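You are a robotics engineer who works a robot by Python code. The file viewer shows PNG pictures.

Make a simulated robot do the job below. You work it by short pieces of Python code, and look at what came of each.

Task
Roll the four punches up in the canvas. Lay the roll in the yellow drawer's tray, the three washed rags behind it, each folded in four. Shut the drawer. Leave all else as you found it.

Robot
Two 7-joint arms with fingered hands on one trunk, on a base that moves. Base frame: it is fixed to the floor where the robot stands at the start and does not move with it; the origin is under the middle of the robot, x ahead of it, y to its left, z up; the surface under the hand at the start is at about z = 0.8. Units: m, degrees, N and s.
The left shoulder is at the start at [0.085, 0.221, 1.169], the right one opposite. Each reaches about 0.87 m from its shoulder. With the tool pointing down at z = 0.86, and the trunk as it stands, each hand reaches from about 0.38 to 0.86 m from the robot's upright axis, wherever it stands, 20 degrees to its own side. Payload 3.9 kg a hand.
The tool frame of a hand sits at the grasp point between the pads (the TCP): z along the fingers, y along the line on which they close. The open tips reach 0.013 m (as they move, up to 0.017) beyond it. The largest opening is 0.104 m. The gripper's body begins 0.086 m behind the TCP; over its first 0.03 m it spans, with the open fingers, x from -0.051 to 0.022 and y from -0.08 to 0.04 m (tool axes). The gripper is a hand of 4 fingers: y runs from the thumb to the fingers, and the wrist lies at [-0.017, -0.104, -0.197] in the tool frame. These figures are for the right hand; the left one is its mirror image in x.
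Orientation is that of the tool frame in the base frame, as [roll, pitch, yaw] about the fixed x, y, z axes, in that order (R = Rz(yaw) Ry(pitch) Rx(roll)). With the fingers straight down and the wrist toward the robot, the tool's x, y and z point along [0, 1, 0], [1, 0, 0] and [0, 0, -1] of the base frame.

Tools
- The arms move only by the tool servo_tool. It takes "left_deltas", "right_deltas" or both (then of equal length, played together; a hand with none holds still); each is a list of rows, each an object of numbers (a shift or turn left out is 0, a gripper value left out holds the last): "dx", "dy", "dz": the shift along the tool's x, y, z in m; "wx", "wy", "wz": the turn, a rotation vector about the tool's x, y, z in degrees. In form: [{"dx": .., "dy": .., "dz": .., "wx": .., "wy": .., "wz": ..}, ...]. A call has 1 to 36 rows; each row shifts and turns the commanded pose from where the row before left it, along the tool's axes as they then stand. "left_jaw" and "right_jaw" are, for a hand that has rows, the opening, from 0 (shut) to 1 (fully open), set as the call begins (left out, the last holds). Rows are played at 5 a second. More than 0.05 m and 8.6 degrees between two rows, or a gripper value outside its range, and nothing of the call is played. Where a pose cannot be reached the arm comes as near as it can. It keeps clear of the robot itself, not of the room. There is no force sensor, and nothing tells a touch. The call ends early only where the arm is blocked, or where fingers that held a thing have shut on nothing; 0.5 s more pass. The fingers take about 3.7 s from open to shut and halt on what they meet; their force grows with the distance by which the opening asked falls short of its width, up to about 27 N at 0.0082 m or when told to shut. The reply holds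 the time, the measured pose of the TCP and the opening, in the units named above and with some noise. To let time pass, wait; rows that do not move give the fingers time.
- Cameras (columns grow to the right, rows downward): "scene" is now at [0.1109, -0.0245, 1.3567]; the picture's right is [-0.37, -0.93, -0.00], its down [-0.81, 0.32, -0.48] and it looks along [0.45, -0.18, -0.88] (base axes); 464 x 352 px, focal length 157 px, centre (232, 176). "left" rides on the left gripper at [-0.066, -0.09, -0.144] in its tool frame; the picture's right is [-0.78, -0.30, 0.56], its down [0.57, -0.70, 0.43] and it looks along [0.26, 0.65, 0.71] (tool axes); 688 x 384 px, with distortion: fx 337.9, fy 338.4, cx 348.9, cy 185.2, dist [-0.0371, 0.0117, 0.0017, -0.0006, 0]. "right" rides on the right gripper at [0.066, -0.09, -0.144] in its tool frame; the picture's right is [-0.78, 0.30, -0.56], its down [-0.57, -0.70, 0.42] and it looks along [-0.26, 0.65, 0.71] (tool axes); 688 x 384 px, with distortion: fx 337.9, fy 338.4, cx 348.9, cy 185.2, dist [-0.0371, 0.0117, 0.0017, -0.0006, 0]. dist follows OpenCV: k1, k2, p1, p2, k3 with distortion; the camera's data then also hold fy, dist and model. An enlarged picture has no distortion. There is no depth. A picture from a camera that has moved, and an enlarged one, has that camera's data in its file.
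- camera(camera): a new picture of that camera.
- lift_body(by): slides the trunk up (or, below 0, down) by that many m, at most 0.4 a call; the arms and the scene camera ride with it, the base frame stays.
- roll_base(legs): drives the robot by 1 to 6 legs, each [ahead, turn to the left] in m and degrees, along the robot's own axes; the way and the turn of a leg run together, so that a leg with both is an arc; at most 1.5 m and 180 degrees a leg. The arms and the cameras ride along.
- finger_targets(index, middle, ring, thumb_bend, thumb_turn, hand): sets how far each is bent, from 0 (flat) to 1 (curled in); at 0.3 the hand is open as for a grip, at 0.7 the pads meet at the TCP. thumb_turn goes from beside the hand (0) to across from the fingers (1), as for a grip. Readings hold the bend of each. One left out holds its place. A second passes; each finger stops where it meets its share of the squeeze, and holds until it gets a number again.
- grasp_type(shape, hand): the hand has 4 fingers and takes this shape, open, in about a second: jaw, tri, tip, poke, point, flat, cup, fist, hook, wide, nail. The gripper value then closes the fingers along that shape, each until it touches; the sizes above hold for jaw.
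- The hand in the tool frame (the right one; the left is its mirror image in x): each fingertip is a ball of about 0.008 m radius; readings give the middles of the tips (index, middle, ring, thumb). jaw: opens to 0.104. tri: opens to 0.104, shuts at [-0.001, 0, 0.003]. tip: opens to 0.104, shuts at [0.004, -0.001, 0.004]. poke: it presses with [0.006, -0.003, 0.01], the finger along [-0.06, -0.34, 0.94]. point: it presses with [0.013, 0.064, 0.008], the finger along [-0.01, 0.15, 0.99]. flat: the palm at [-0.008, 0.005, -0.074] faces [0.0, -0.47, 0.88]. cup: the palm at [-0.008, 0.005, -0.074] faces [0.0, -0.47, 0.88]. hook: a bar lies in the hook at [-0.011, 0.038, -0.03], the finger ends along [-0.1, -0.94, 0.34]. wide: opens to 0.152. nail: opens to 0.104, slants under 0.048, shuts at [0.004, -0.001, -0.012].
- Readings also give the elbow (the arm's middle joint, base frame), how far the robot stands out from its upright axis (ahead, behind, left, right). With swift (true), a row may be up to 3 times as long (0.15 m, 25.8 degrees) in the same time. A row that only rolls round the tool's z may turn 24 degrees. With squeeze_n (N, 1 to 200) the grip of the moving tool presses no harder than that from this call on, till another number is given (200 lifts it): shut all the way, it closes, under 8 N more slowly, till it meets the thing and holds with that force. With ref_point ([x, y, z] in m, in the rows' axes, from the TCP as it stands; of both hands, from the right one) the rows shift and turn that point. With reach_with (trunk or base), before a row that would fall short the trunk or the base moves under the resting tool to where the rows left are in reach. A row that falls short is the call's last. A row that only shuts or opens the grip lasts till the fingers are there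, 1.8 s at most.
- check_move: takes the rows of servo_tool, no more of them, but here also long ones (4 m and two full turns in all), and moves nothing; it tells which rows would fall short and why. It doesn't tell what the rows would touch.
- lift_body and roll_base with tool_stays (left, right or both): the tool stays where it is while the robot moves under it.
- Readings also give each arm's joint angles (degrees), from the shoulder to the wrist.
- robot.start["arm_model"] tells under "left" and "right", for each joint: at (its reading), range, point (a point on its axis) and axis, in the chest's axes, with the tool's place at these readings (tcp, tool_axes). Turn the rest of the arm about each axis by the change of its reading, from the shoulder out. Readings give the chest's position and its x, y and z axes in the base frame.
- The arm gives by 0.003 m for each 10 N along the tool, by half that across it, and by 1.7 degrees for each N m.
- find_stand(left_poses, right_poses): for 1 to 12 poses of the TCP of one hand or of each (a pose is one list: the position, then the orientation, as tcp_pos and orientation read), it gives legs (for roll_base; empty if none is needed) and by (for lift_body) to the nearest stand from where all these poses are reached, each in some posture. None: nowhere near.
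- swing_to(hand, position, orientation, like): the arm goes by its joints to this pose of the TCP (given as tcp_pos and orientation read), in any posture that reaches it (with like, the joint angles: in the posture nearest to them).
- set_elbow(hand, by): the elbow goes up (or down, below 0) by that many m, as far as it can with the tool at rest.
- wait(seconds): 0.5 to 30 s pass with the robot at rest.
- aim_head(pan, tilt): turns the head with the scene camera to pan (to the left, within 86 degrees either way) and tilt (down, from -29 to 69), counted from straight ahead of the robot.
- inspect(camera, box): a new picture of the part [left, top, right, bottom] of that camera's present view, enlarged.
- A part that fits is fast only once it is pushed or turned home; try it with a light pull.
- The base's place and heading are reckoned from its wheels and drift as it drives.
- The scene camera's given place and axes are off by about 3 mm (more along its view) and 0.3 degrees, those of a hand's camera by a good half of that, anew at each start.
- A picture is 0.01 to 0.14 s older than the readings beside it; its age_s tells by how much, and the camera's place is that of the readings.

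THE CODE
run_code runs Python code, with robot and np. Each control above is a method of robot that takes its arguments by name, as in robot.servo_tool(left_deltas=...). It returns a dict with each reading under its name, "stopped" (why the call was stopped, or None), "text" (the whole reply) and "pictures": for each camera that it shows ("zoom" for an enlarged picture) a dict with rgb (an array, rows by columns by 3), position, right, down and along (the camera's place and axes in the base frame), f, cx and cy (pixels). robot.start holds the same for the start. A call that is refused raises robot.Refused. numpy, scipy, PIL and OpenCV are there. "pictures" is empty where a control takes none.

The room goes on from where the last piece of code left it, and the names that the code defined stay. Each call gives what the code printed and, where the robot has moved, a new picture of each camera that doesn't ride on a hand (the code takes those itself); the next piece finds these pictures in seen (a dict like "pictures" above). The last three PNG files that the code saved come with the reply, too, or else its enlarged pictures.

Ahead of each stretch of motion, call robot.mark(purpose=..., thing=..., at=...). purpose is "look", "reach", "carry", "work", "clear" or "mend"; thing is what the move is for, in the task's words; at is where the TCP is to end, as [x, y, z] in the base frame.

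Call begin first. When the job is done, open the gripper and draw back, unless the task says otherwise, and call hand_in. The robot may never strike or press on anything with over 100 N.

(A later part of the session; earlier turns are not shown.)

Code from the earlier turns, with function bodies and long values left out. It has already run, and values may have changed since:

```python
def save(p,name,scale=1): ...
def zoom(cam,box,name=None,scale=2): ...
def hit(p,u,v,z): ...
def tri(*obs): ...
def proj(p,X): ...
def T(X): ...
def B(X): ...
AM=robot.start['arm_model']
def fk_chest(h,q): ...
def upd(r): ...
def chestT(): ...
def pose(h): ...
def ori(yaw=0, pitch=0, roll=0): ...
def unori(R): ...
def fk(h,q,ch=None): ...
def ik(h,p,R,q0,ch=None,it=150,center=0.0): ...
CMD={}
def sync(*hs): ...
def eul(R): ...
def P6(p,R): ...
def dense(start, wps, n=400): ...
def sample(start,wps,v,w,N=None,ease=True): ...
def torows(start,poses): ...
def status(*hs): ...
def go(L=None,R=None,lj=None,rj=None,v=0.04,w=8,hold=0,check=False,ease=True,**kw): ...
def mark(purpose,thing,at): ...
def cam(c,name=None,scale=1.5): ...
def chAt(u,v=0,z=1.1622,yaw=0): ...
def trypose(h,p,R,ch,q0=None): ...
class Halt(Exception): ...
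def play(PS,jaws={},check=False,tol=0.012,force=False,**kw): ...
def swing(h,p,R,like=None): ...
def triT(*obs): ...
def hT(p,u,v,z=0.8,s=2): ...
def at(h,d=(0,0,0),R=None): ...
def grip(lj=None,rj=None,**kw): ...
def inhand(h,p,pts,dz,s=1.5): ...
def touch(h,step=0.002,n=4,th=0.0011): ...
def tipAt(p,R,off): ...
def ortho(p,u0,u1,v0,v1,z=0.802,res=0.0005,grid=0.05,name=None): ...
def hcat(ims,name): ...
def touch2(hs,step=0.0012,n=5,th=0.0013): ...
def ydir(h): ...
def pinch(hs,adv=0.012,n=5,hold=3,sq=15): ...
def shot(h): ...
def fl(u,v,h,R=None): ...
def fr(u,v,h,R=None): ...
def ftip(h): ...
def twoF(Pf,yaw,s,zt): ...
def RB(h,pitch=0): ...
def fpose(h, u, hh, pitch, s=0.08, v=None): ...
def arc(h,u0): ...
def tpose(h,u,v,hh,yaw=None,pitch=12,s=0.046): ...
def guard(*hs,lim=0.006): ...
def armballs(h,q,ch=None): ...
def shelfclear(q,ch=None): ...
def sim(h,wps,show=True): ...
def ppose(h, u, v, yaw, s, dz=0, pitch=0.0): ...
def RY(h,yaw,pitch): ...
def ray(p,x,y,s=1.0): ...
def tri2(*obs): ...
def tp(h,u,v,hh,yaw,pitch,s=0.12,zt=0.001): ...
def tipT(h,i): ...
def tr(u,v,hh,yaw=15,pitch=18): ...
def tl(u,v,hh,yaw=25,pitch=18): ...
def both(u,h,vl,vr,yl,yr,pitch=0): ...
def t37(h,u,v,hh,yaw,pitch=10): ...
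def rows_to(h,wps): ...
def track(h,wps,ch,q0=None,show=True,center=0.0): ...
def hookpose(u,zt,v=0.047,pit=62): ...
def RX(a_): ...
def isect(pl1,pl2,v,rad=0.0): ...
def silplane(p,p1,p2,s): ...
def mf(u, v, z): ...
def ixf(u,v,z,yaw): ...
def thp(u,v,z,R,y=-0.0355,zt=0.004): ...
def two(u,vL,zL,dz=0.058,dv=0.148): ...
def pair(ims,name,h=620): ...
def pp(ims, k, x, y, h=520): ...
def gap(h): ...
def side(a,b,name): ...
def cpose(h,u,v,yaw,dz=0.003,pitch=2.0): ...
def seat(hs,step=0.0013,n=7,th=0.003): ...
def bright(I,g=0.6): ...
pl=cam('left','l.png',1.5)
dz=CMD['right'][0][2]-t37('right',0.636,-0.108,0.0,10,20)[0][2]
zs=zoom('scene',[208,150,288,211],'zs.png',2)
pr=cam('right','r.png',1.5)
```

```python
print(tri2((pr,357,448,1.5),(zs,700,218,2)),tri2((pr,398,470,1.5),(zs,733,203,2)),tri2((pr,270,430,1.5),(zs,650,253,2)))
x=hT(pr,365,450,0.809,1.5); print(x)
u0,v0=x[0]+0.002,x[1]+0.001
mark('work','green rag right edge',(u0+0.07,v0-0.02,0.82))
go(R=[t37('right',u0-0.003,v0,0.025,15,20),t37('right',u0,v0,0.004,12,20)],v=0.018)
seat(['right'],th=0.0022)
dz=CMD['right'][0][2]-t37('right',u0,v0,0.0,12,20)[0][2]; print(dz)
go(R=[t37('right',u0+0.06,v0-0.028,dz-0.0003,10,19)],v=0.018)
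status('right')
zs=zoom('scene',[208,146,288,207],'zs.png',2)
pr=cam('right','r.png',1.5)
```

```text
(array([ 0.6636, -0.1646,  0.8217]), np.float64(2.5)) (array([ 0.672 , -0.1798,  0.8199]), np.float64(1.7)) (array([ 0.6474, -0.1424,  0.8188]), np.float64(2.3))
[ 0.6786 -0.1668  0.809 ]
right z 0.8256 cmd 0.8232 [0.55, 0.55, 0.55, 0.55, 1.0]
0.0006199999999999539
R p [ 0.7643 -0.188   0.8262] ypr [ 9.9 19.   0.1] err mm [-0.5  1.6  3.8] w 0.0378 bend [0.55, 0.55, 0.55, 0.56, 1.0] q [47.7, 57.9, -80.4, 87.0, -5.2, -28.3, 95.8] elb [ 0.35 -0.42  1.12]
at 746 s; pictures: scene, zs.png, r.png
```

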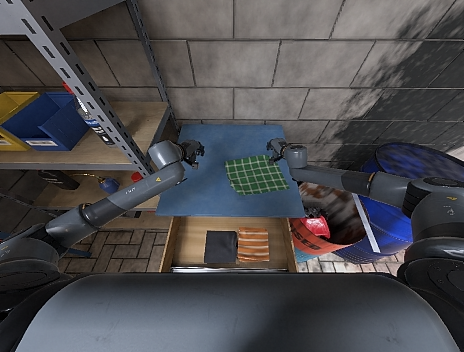

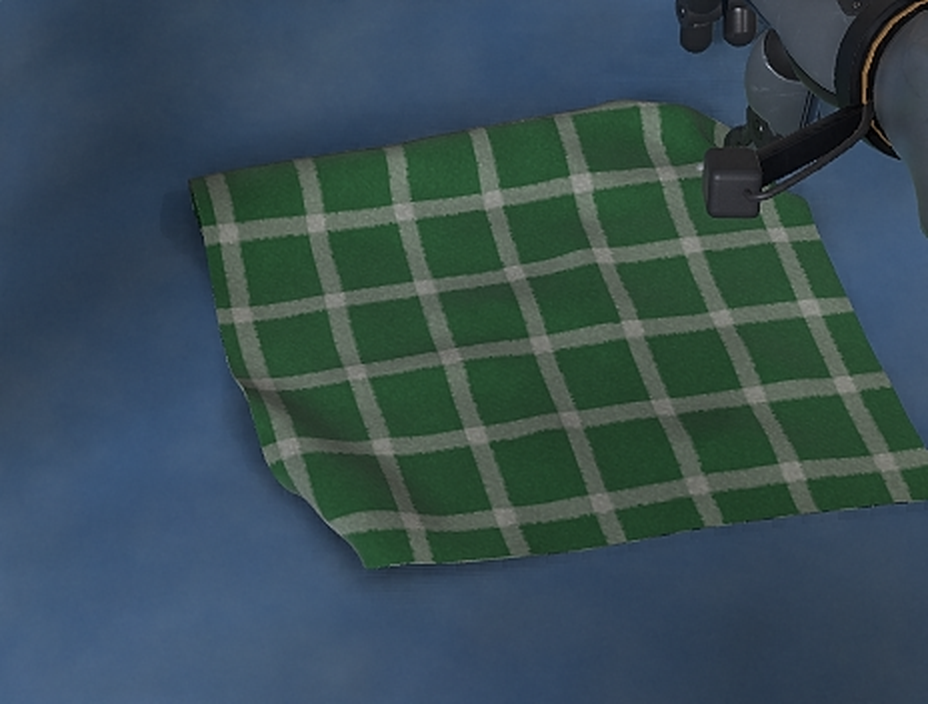

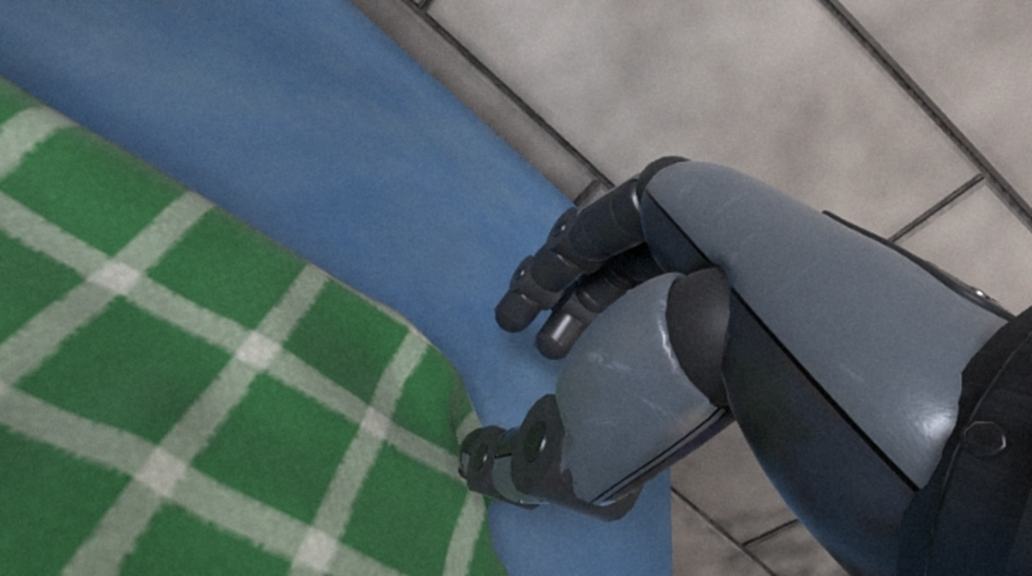

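```python
zs=zoom('scene',[218,148,296,205],'zs.png',2)
I=ortho(zs,0.48,0.82,-0.28,0.10,z=0.804,res=0.0004,name='o.png')
pl=cam('left','l.png',1.5)
```

```text
at 746 s; pictures: zs.png, o.png, l.png
```

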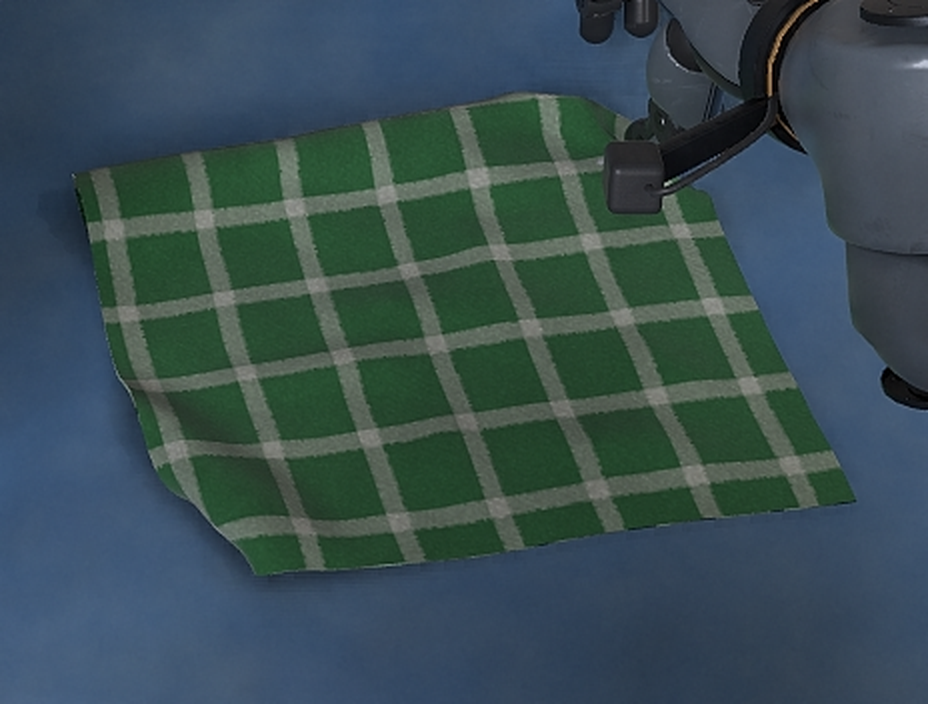

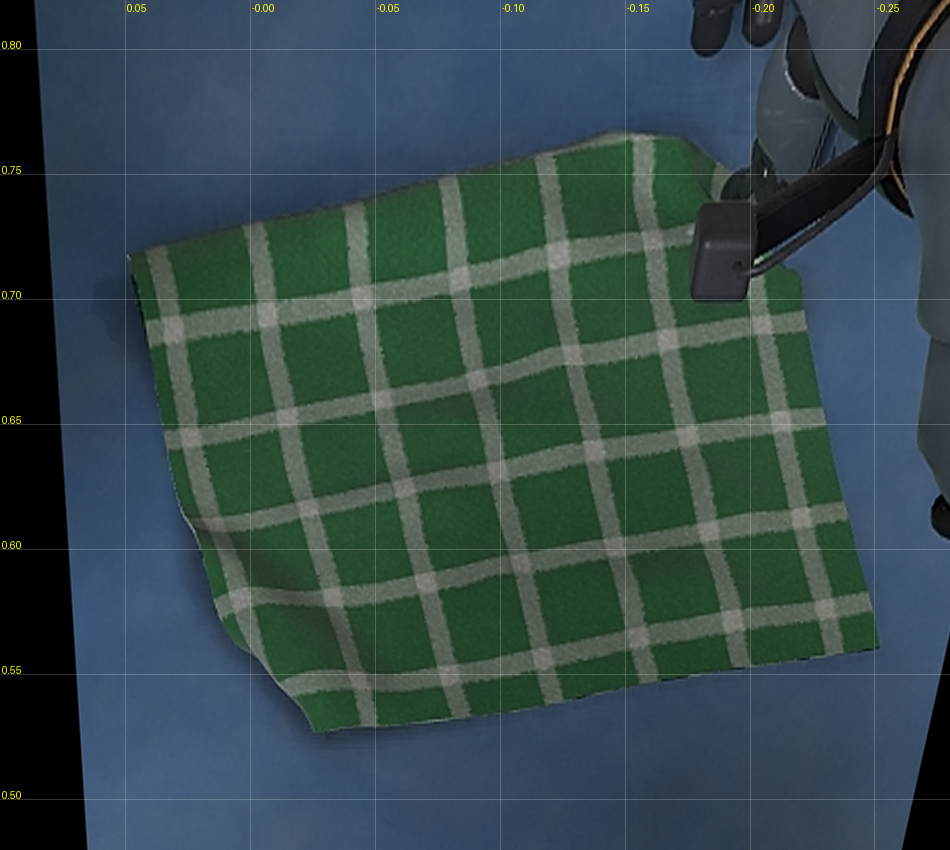

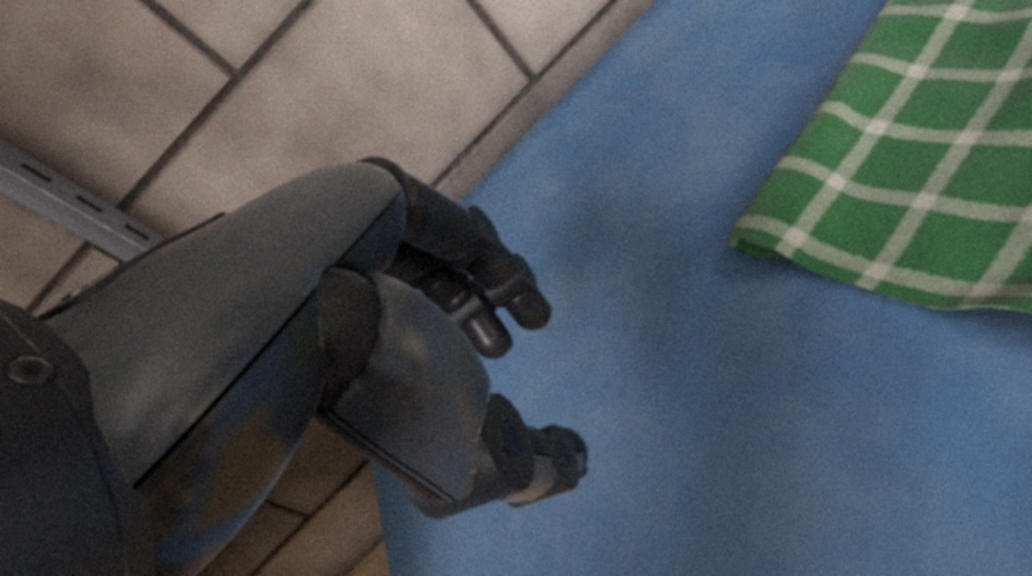

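```python
Lp=(0.626,0.002); Rp=(0.667,-0.200)
wl=[t37('left',Lp[0],Lp[1]+0.01,0.04,7,22),t37('left',*Lp,0.004,7,22),t37('left',0.575,0.004,0.0,7,20),cpose('left',0.602,0.001,-7,0,0.7)]
wr=[at('right',(0,0,0.025)),t37('right',Rp[0],Rp[1],0.03,9,22),t37('right',*Rp,0.004,9,22),t37('right',0.577,-0.202,0.0,7,20),cpose('right',0.604,-0.199,7,0,0.7)]
track('left',wl,chestT(),center=0.01); track('right',wr,chestT(),center=0.01)
print(AM['left']['joints'][5] if 'joints' in AM['left'] else AM['left'].keys())
```

```text
l [0.65 0.01 0.87] err 0.000 q [ 21.  25. -55. 104. -21. -63.  66.] elb [0.28 0.32 0.96] wr [0.48 0.05 1.01] clr 0.098
l [ 0.65 -0.    0.83] err 0.000 q [ 20.  22. -57.  98. -25. -59.  69.] elb [0.27 0.31 0.96] wr [0.48 0.04 0.97] clr 0.221
l [0.6  0.   0.83] err 0.000 q [ 13.  23. -58. 105. -28. -62.  68.] elb [0.23 0.32 0.95] wr [0.44 0.04 0.98] clr 0.237
l [0.6  0.   0.82] err 0.000 q [ 21.  19. -53. 104.  -2. -77.  55.] elb [0.27 0.29 0.95] wr [0.5  0.03 1.01] clr 0.229
r [ 0.76 -0.19  0.85] err 0.000 q [ 47.  60. -78.  91.  -0. -30.  90.] elb [ 0.35 -0.43  1.12] wr [ 0.61 -0.23  1.  ] 
r [ 0.69 -0.2   0.85] err 0.000 q [ 30.  66. -66. 106. -12. -36.  92.] elb [ 0.28 -0.46  1.11] wr [ 0.52 -0.24  1.  ] 
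r [ 0.69 -0.2   0.83] err 0.000 q [ 26.  62. -63. 102. -16. -35.  91.] elb [ 0.28 -0.45  1.08] wr [ 0.52 -0.24  0.97] 
r [ 0.6  -0.2   0.82] err 0.000 q [ 10.  67. -56. 117. -21. -42.  91.] elb [ 0.21 -0.47  1.08] wr [ 0.44 -0.24  0.97] 
r [ 0.6  -0.2   0.81] err 0.000 q [ 25.  67. -60. 119.  17. -52.  69.] elb [ 0.26 -0.47  1.1 ] wr [ 0.5  -0.23  1.01] 
dict_keys(['at', 'range', 'point', 'axis', 'slides', 'tcp', 'tool_axes'])
at 746 s; pictures: none, as the robot has not moved
```

```python
print(AM['left']['range'])
mark('reach','green rag centre line',(0.69,-0.2,0.83))
go(L=[t37('left',Lp[0],Lp[1]+0.005,0.03,9,22)],R=[at('right',(0,0,0.022)),t37('right',Rp[0]+0.005,Rp[1],0.03,9,22)],v=0.035,hold=1)
status()
pl=cam('left','l.png',1.5); pr=cam('right','r.png',1.5)
zs=zoom('scene',[218,148,296,205],'zs.png',2)
```

```text
[[-66.0, 170.0], [-23.0, 147.0], [-147.0, 147.0], [2.0, 144.0], [-164.0, 164.0], [-115.0, 115.0], [-172.0, 172.0]]
L p [0.6482 0.0037 0.8565] ypr [-9.3 22.1  0.1] err mm [-1.4  0.4 -0.7] w 0.0389 bend [0.55, 0.56, 0.55, 0.56, 1.0] q [21.6, 26.3, -57.1, 103.7, -20.4, -60.2, 67.4] elb [0.28 0.32 0.97]
R p [ 0.6961 -0.1962  0.8525] ypr [ 8.8 22.1  0.1] err mm [ 0.4  0.1 -0.9] w 0.0375 bend [0.55, 0.55, 0.55, 0.56, 1.0] q [39.9, 69.2, -77.0, 105.3, -15.3, -36.1, 102.5] elb [ 0.3  -0.46  1.13]
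at 748 s; pictures: scene, l.png, r.png, zs.png
```

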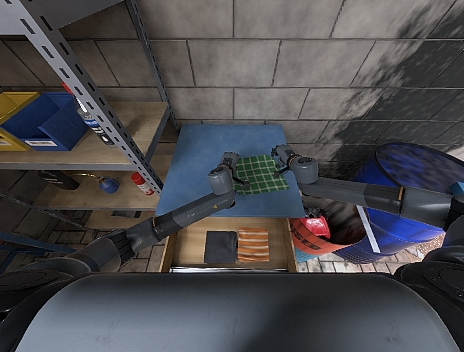

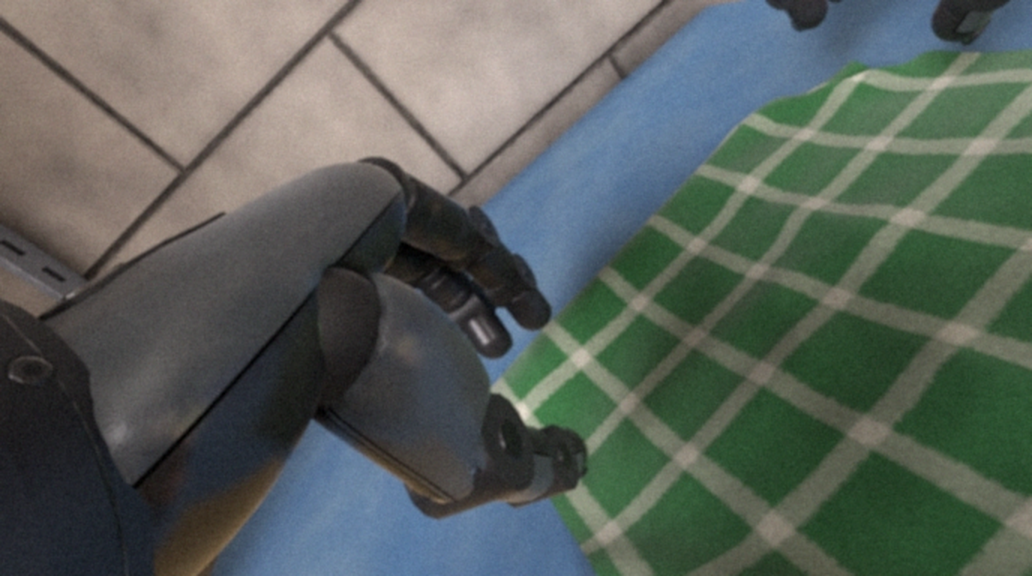

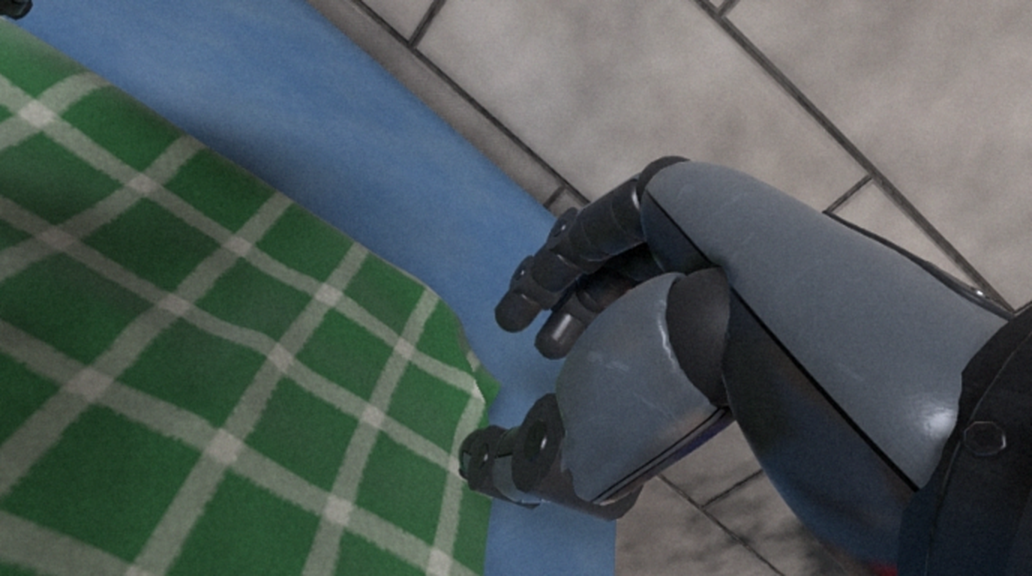

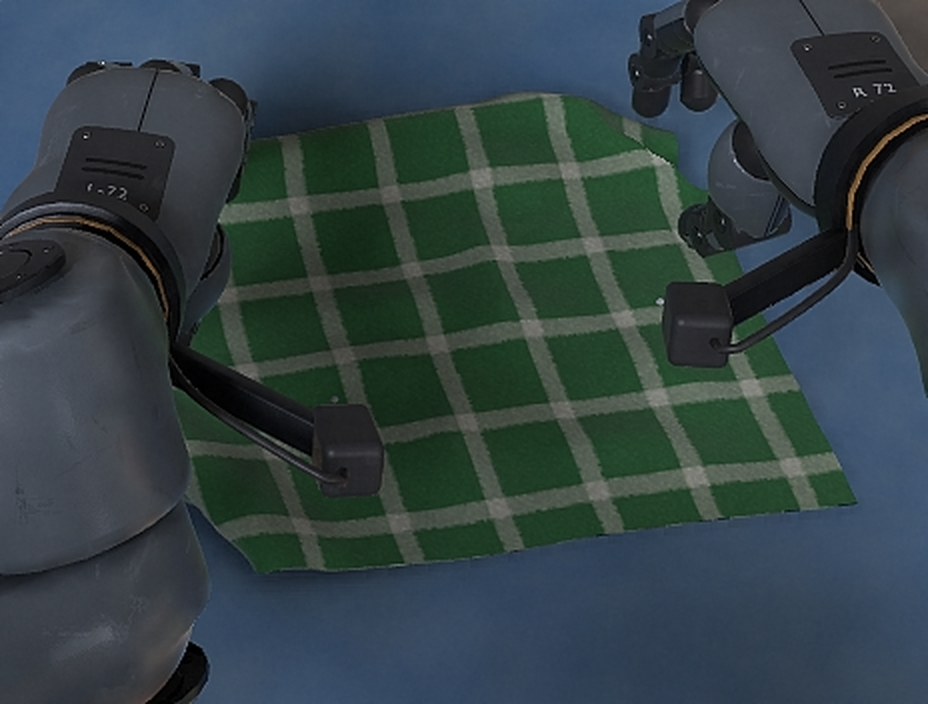

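```python
L37=hT(pl,605,533,0.8055,1.5); L36=hT(pl,686,455,0.8055,1.5); L46=hT(pl,628,405,0.8055,1.5); L35=hT(pl,762,373,0.8055,1.5);L45=hT(pl,697,337,0.8055,1.5)
R31=hT(pr,440,560,0.803,1.5); R32=hT(pr,338,512,0.803,1.5); R42=hT(pr,372,415,0.803,1.5); R41=hT(pr,457,465,0.803,1.5)
for n,x in zip('L37 L36 L46 L35 L45 R31 R32 R42 R41'.split(),(L37,L36,L46,L35,L45,R31,R32,R42,R41)): print(n,np.round(x,4))
```

```text
L37 [0.6193 0.0182 0.8055]
L36 [ 0.6248 -0.0208  0.8055]
L46 [ 0.6617 -0.0123  0.8055]
L35 [ 0.6326 -0.0597  0.8055]
L45 [ 0.6677 -0.0523  0.8055]
R31 [ 0.659 -0.212  0.803]
R32 [ 0.6517 -0.1744  0.803 ]
R42 [ 0.6907 -0.1656  0.803 ]
R41 [ 0.6967 -0.2047  0.803 ]
at 748 s; pictures: none, as the robot has not moved
```

```python
Lp=(0.6265,0.002); Rp=(0.6643,-0.203)
mark('work','green rag',(0.60,-0.2,0.825))
go(L=[t37('left',*Lp,0.004,8,22)],R=[t37('right',*Rp,0.003,9,22)],v=0.015)
seat(['left','right'],th=0.0022)
dl=CMD['left'][0][2]-t37('left',*Lp,0.0,8,22)[0][2]; dr=CMD['right'][0][2]-t37('right',*Rp,0.0,9,22)[0][2]; print(dl,dr)
go(L=[t37('left',0.572,0.008,dl-0.0008,7,21)],R=[t37('right',0.572,-0.2005,dr-0.0002,7,21)],v=0.015)
status()
pl=cam('left','l.png',1.5); pr=cam('right','r.png',1.5)
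zs=zoom('scene',[218,158,296,215],'zs.png',2)
```

```text
left z 0.8276 cmd 0.8244 [0.55, 0.56, 0.55, 0.55, 1.0]
right z 0.8249 cmd 0.8217 [0.55, 0.55, 0.55, 0.55, 1.0]
-0.0027599999999998737 -0.0016799999999999038
L p [0.5952 0.0058 0.827 ] ypr [-6.9 21.2  0.1] err mm [-0.7  0.8  3.8] w 0.04 bend [0.55, 0.56, 0.55, 0.55, 1.0] q [14.8, 26.9, -60.8, 106.7, -28.5, -62.9, 72.4] elb [0.24 0.33 0.95]
R p [ 0.5973 -0.1971  0.8251] ypr [ 7.1 21.4 -0. ] err mm [1.4 0.4 4. ] w 0.0389 bend [0.55, 0.55, 0.55, 0.54, 1.0] q [26.9, 74.6, -76.2, 117.4, -27.8, -44.8, 108.9] elb [ 0.25 -0.48  1.13]
at 753 s; pictures: scene, l.png, r.png, zs.png
```

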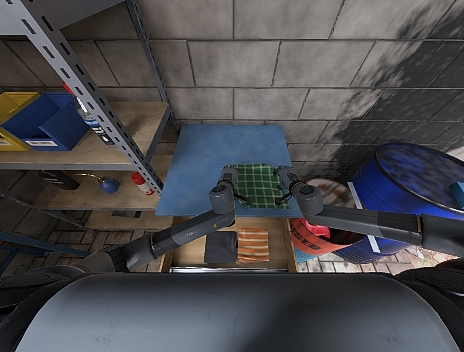

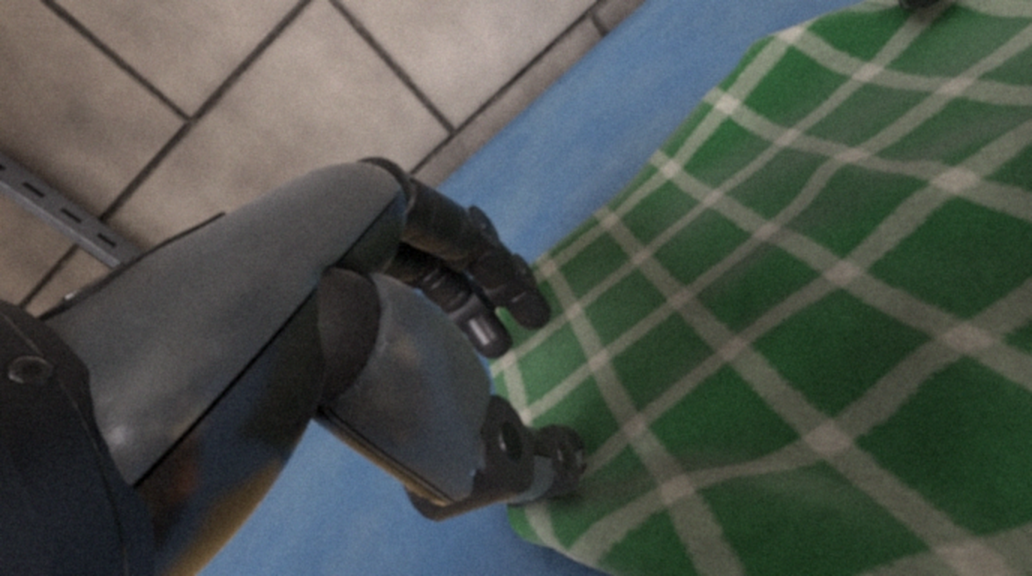

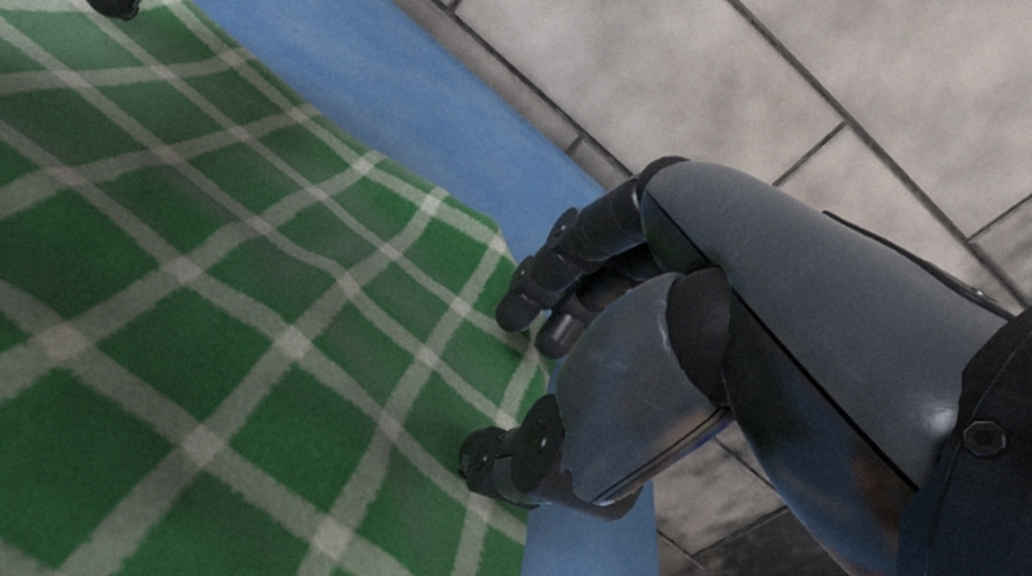

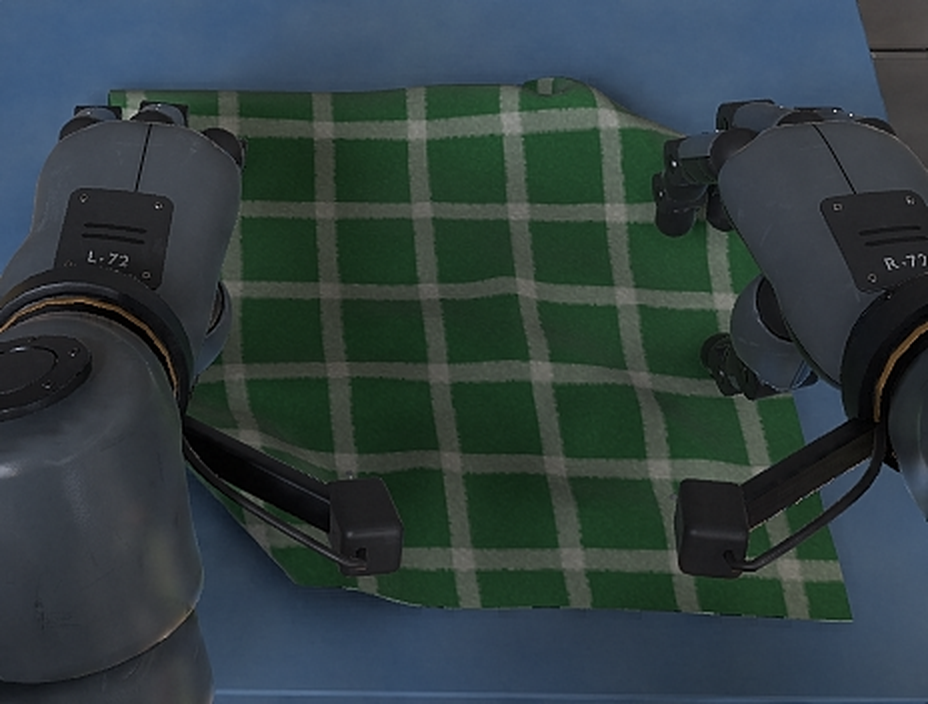

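```python
mark('work','green rag first fold',(0.60,-0.197,0.815))
go(L=[cpose('left',0.5988,0.0047,-7,0.001,0.7)],R=[cpose('right',0.5988,-0.1972,7,0.002,0.7)],v=0.015,w=5)
seat(['left','right'],th=0.003)
status()
pinch(['left','right'],adv=0.004,n=6,hold=3,sq=20)
print(gap('left'),gap('right')); status()
pl=cam('left','l.png',1.5); pr=cam('right','r.png',1.5)
```

```text
left z 0.8176 cmd 0.8133 [0.55, 0.55, 0.55, 0.57, 1.0]
right z 0.8145 cmd 0.8113 [0.62, 0.61, 0.66, 0.59, 1.0]
L p [0.5972 0.0053 0.8176] ypr [-7.3  0.8  0.2] err mm [-1.6  0.6  4.3] w 0.0367 bend [0.55, 0.55, 0.55, 0.57, 1.0] q [22.3, 22.3, -55.2, 105.4, -0.6, -76.6, 57.7] elb [0.28 0.31 0.96]
R p [ 0.5991 -0.1966  0.8145] ypr [7.1 1.1 0.3] err mm [0.3 0.6 3.2] w 0.0251 bend [0.62, 0.61, 0.66, 0.59, 1.0] q [44.3, 74.7, -84.4, 119.7, 13.4, -45.4, 86.4] elb [ 0.3  -0.47  1.16]
(np.float64(15.3), np.float64(14.7)) (np.float64(13.7), np.float64(17.1))
L p [0.6004 0.0045 0.8173] ypr [-7.3  1.1  0.2] err mm [-2.4  0.3  4. ] w 0.0 bend [0.7, 0.71, 0.72, 0.7, 1.0] q [22.6, 22.1, -55.1, 104.7, -0.6, -76.1, 57.7] elb [0.28 0.3  0.96]
R p [ 0.6022 -0.1962  0.8143] ypr [7.1 1.4 0.4] err mm [-0.6  0.5  3. ] w 0.0016 bend [0.7, 0.71, 0.71, 0.69, 1.0] q [44.4, 74.3, -84.3, 119.1, 13.5, -45.1, 86.2] elb [ 0.3  -0.47  1.16]
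at 761 s; pictures: scene, l.png, r.png
```

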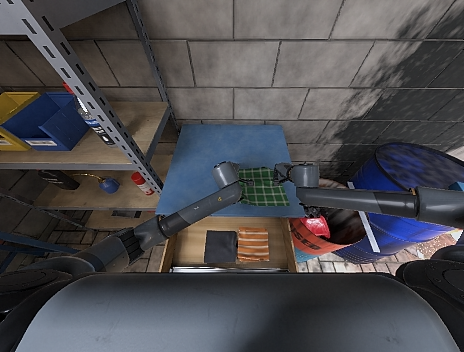

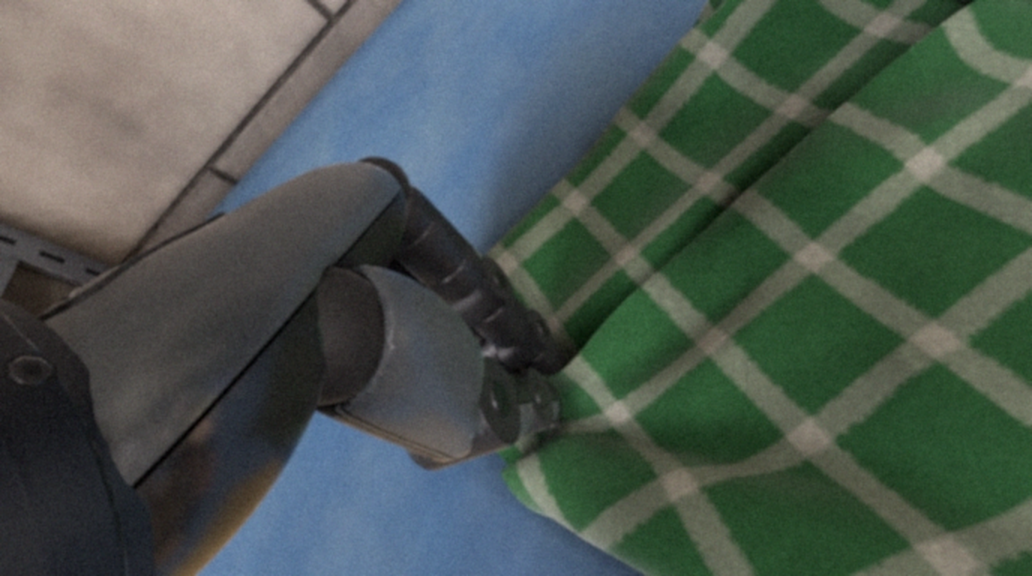

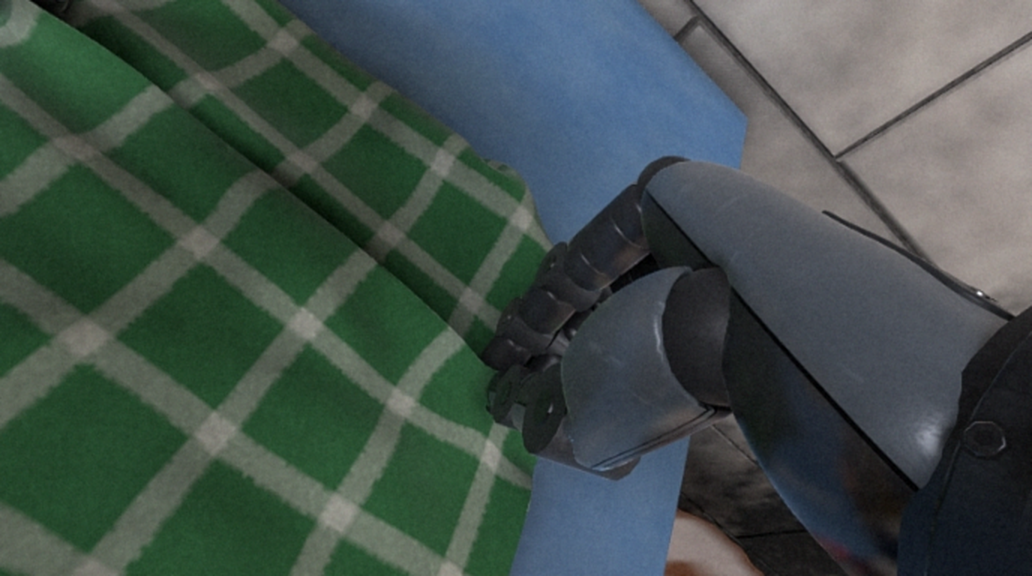

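```python
def both(u,vc,z,pit,half=0.1005): return (np.array([u,vc+half,z+0.0015]),ori(-7,pit,0)),(np.array([u,vc-half,z-0.0015]),ori(7,pit,0))
mark('carry','green rag first fold',(0.735,-0.091,0.95))
a=both(0.603,-0.096,0.86,3)
go(L=[a[0]],R=[a[1]],v=0.015)
print(gap('left'),gap('right'))
pl=cam('left','l.png',1.0); pr=cam('right','r.png',1.0)
```

```text
(np.float64(15.3), np.float64(14.7)) (np.float64(13.7), np.float64(17.1))
at 762 s; pictures: scene, l.png, r.png
```

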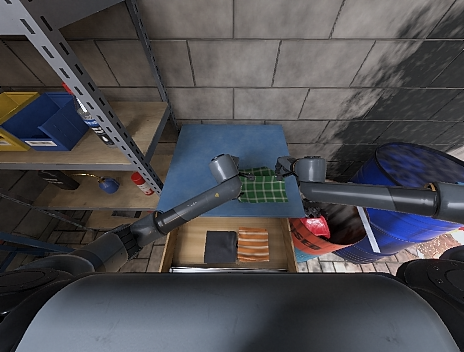

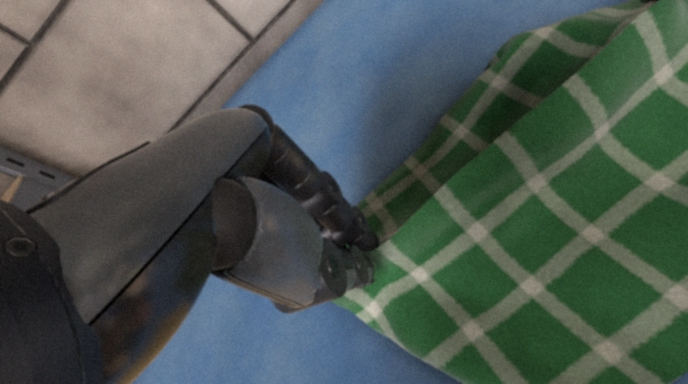

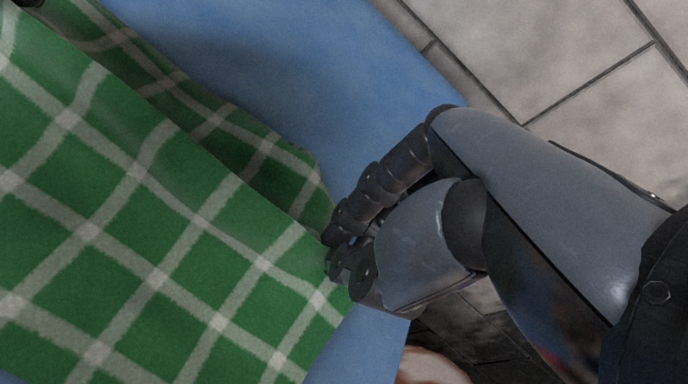

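```python
W=[both(0.607,-0.09,0.905,5),both(0.65,-0.055,0.94,7),both(0.735,0.0095,0.955,9)]
go(L=[w[0] for w in W],R=[w[1] for w in W],v=0.022,hold=1)
print(gap('left'),gap('right')); status()
pl=cam('left','l.png',1.5); pr=cam('right','r.png',1.5)
zs=zoom('scene',[195,115,275,175],'zs.png',2)
```

```text
(np.float64(15.3), np.float64(14.7)) (np.float64(13.7), np.float64(17.1))
L p [0.7342 0.1108 0.9558] ypr [-7.1  9.1  0.2] err mm [-0.8  0.8 -0.7] w 0.0 bend [0.7, 0.71, 0.72, 0.7, 1.0] q [34.2, 30.8, -36.0, 103.3, 16.3, -73.7, 42.5] elb [0.34 0.34 1.02]
R p [ 0.7355 -0.0915  0.9536] ypr [ 7.1  9.1 -0.1] err mm [ 0.5 -0.5  0.1] w 0.0011 bend [0.7, 0.71, 0.71, 0.69, 1.0] q [64.6, 57.4, -77.6, 107.4, 31.4, -57.2, 77.1] elb [ 0.39 -0.4   1.18]
at 766 s; pictures: scene, l.png, r.png, zs.png
```

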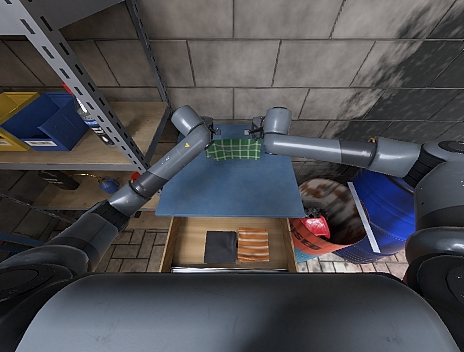

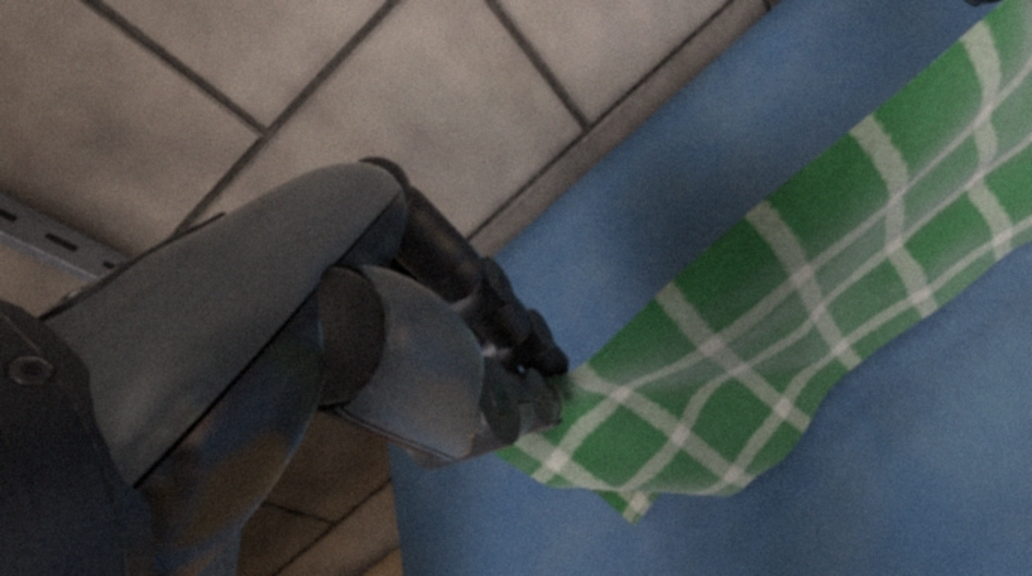

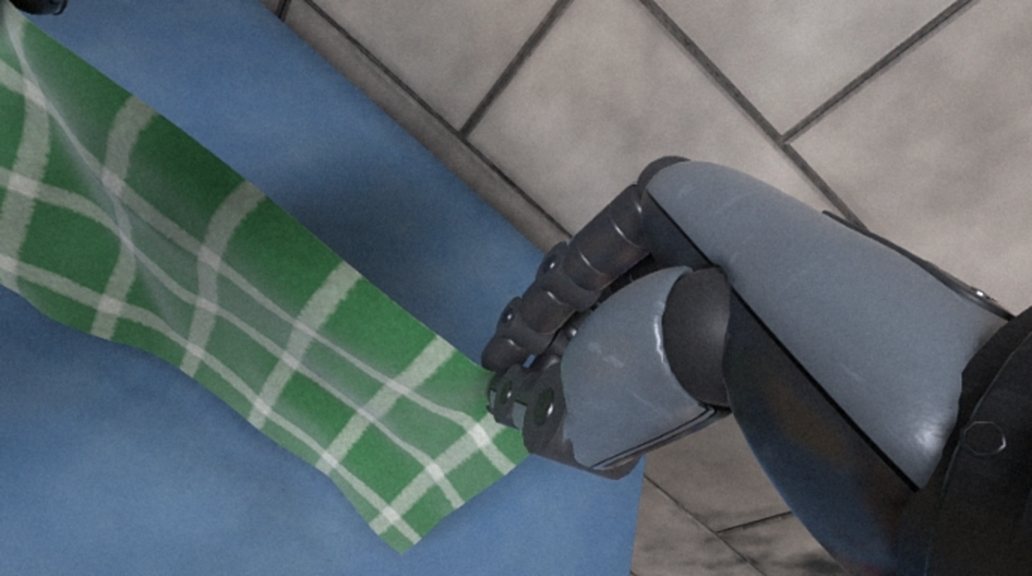

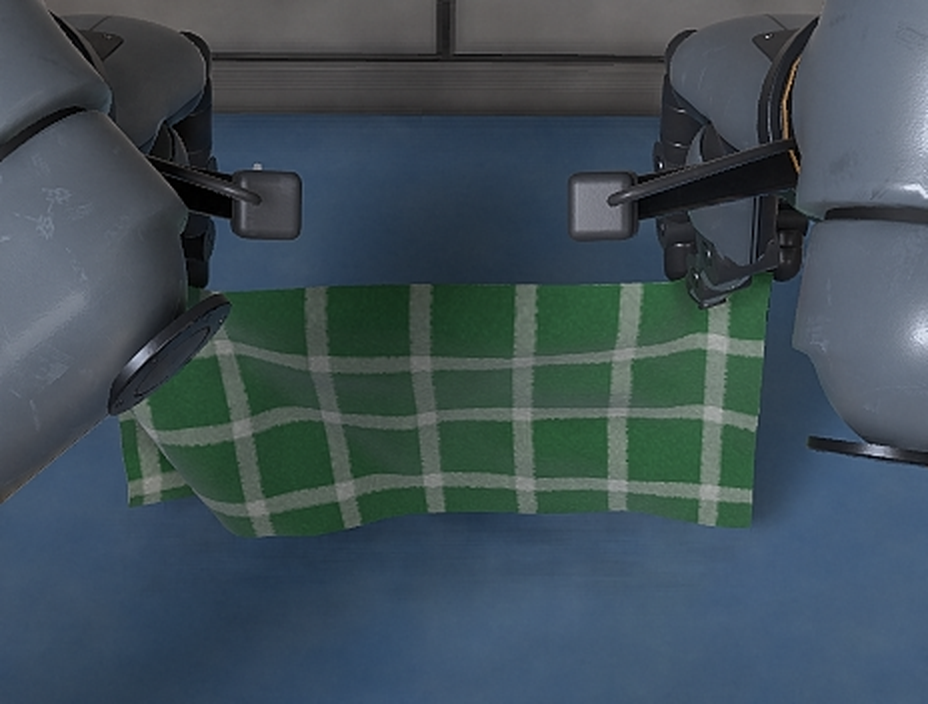

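```python
mark('work','green rag corner',(0.735,-0.19,0.905))
W=[both(0.735,0.005,0.922,6),both(0.735,-0.02,0.908,4),both(0.735,-0.08,0.903,4)]
go(L=[w[0] for w in W],R=[w[1] for w in W],v=0.015,hold=1)
print(gap('left'),gap('right'))
pl=cam('left','l.png',1.5); pr=cam('right','r.png',1.5)
zs=zoom('scene',[210,120,290,180],'zs.png',2)
```

```text
(np.float64(15.3), np.float64(14.7)) (np.float64(13.7), np.float64(17.1))
at 768 s; pictures: scene, l.png, r.png, zs.png
```

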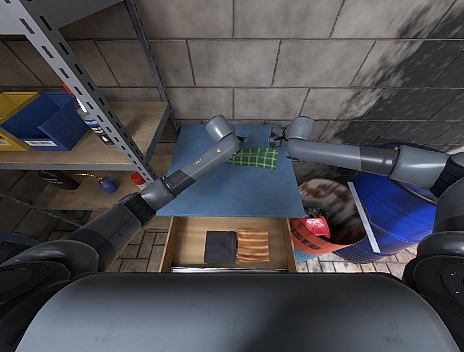

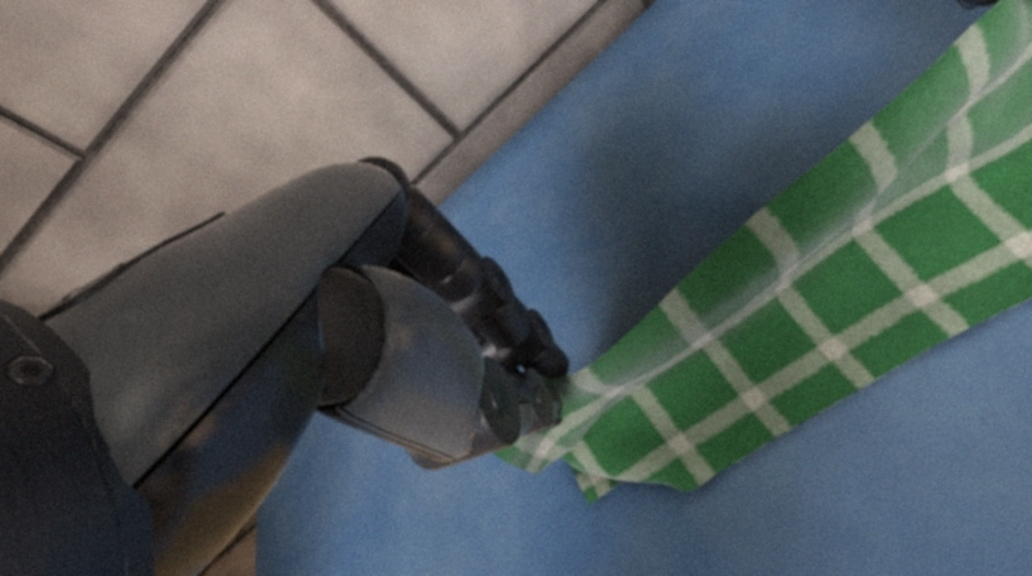

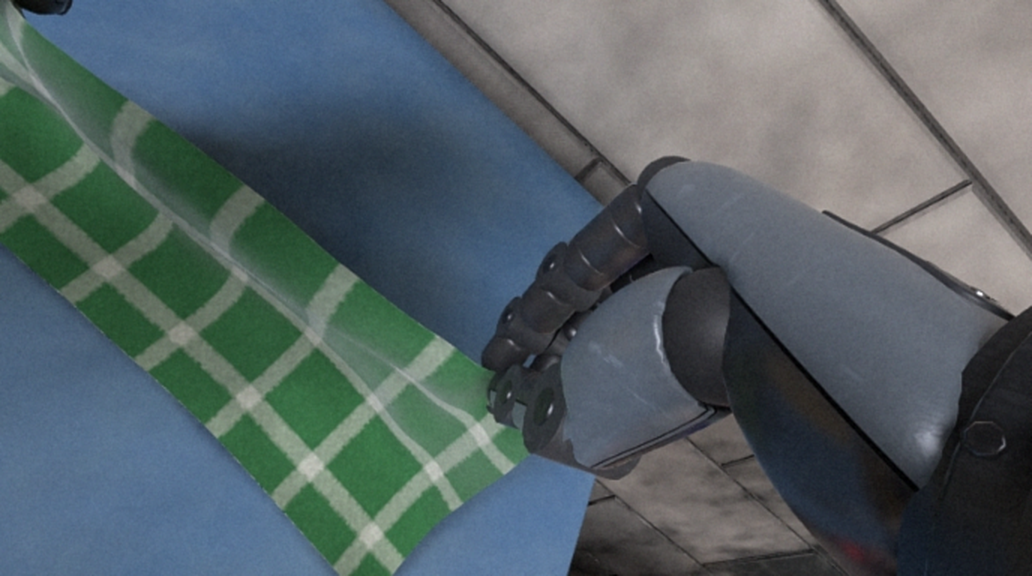

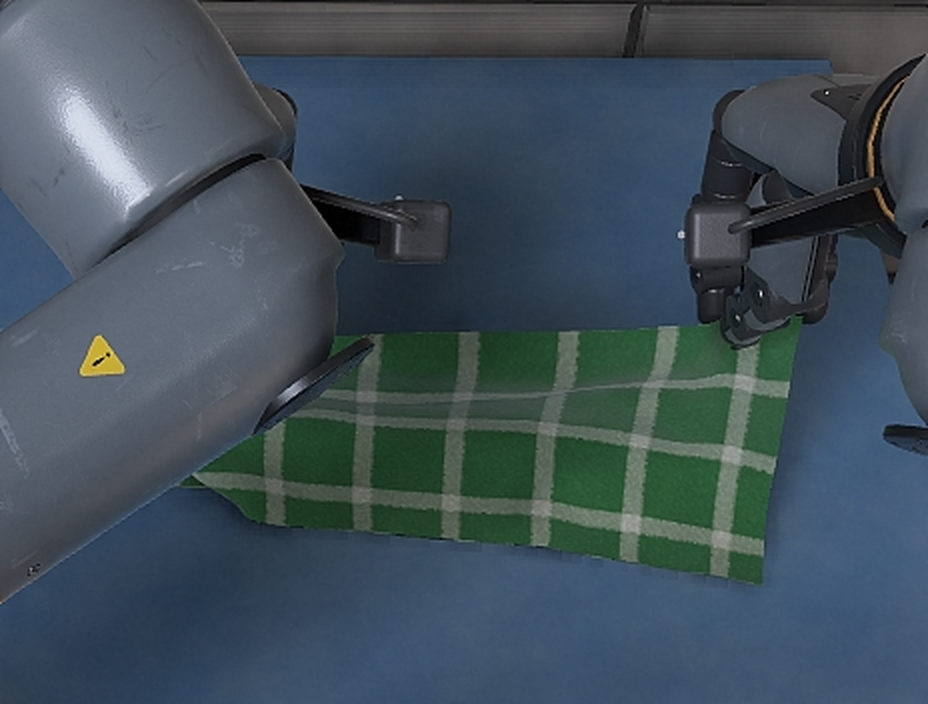

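```python
mark('carry','green rag first fold',(0.735,-0.12,0.95))
W=[both(0.728,-0.085,0.93,6),both(0.735,-0.03,0.955,9)]
go(L=[w[0] for w in W],R=[w[1] for w in W],v=0.03,hold=1)
print(gap('left'),gap('right'))
pl=cam('left','l.png',1.5)
zl=zoom('left',[300,220,600,384],'zl.png',1.5)
zs=zoom('scene',[200,115,280,175],'zs.png',2)
```

```text
(np.float64(15.3), np.float64(14.7)) (np.float64(13.7), np.float64(17.1))
at 771 s; pictures: scene, l.png, zl.png, zs.png
```

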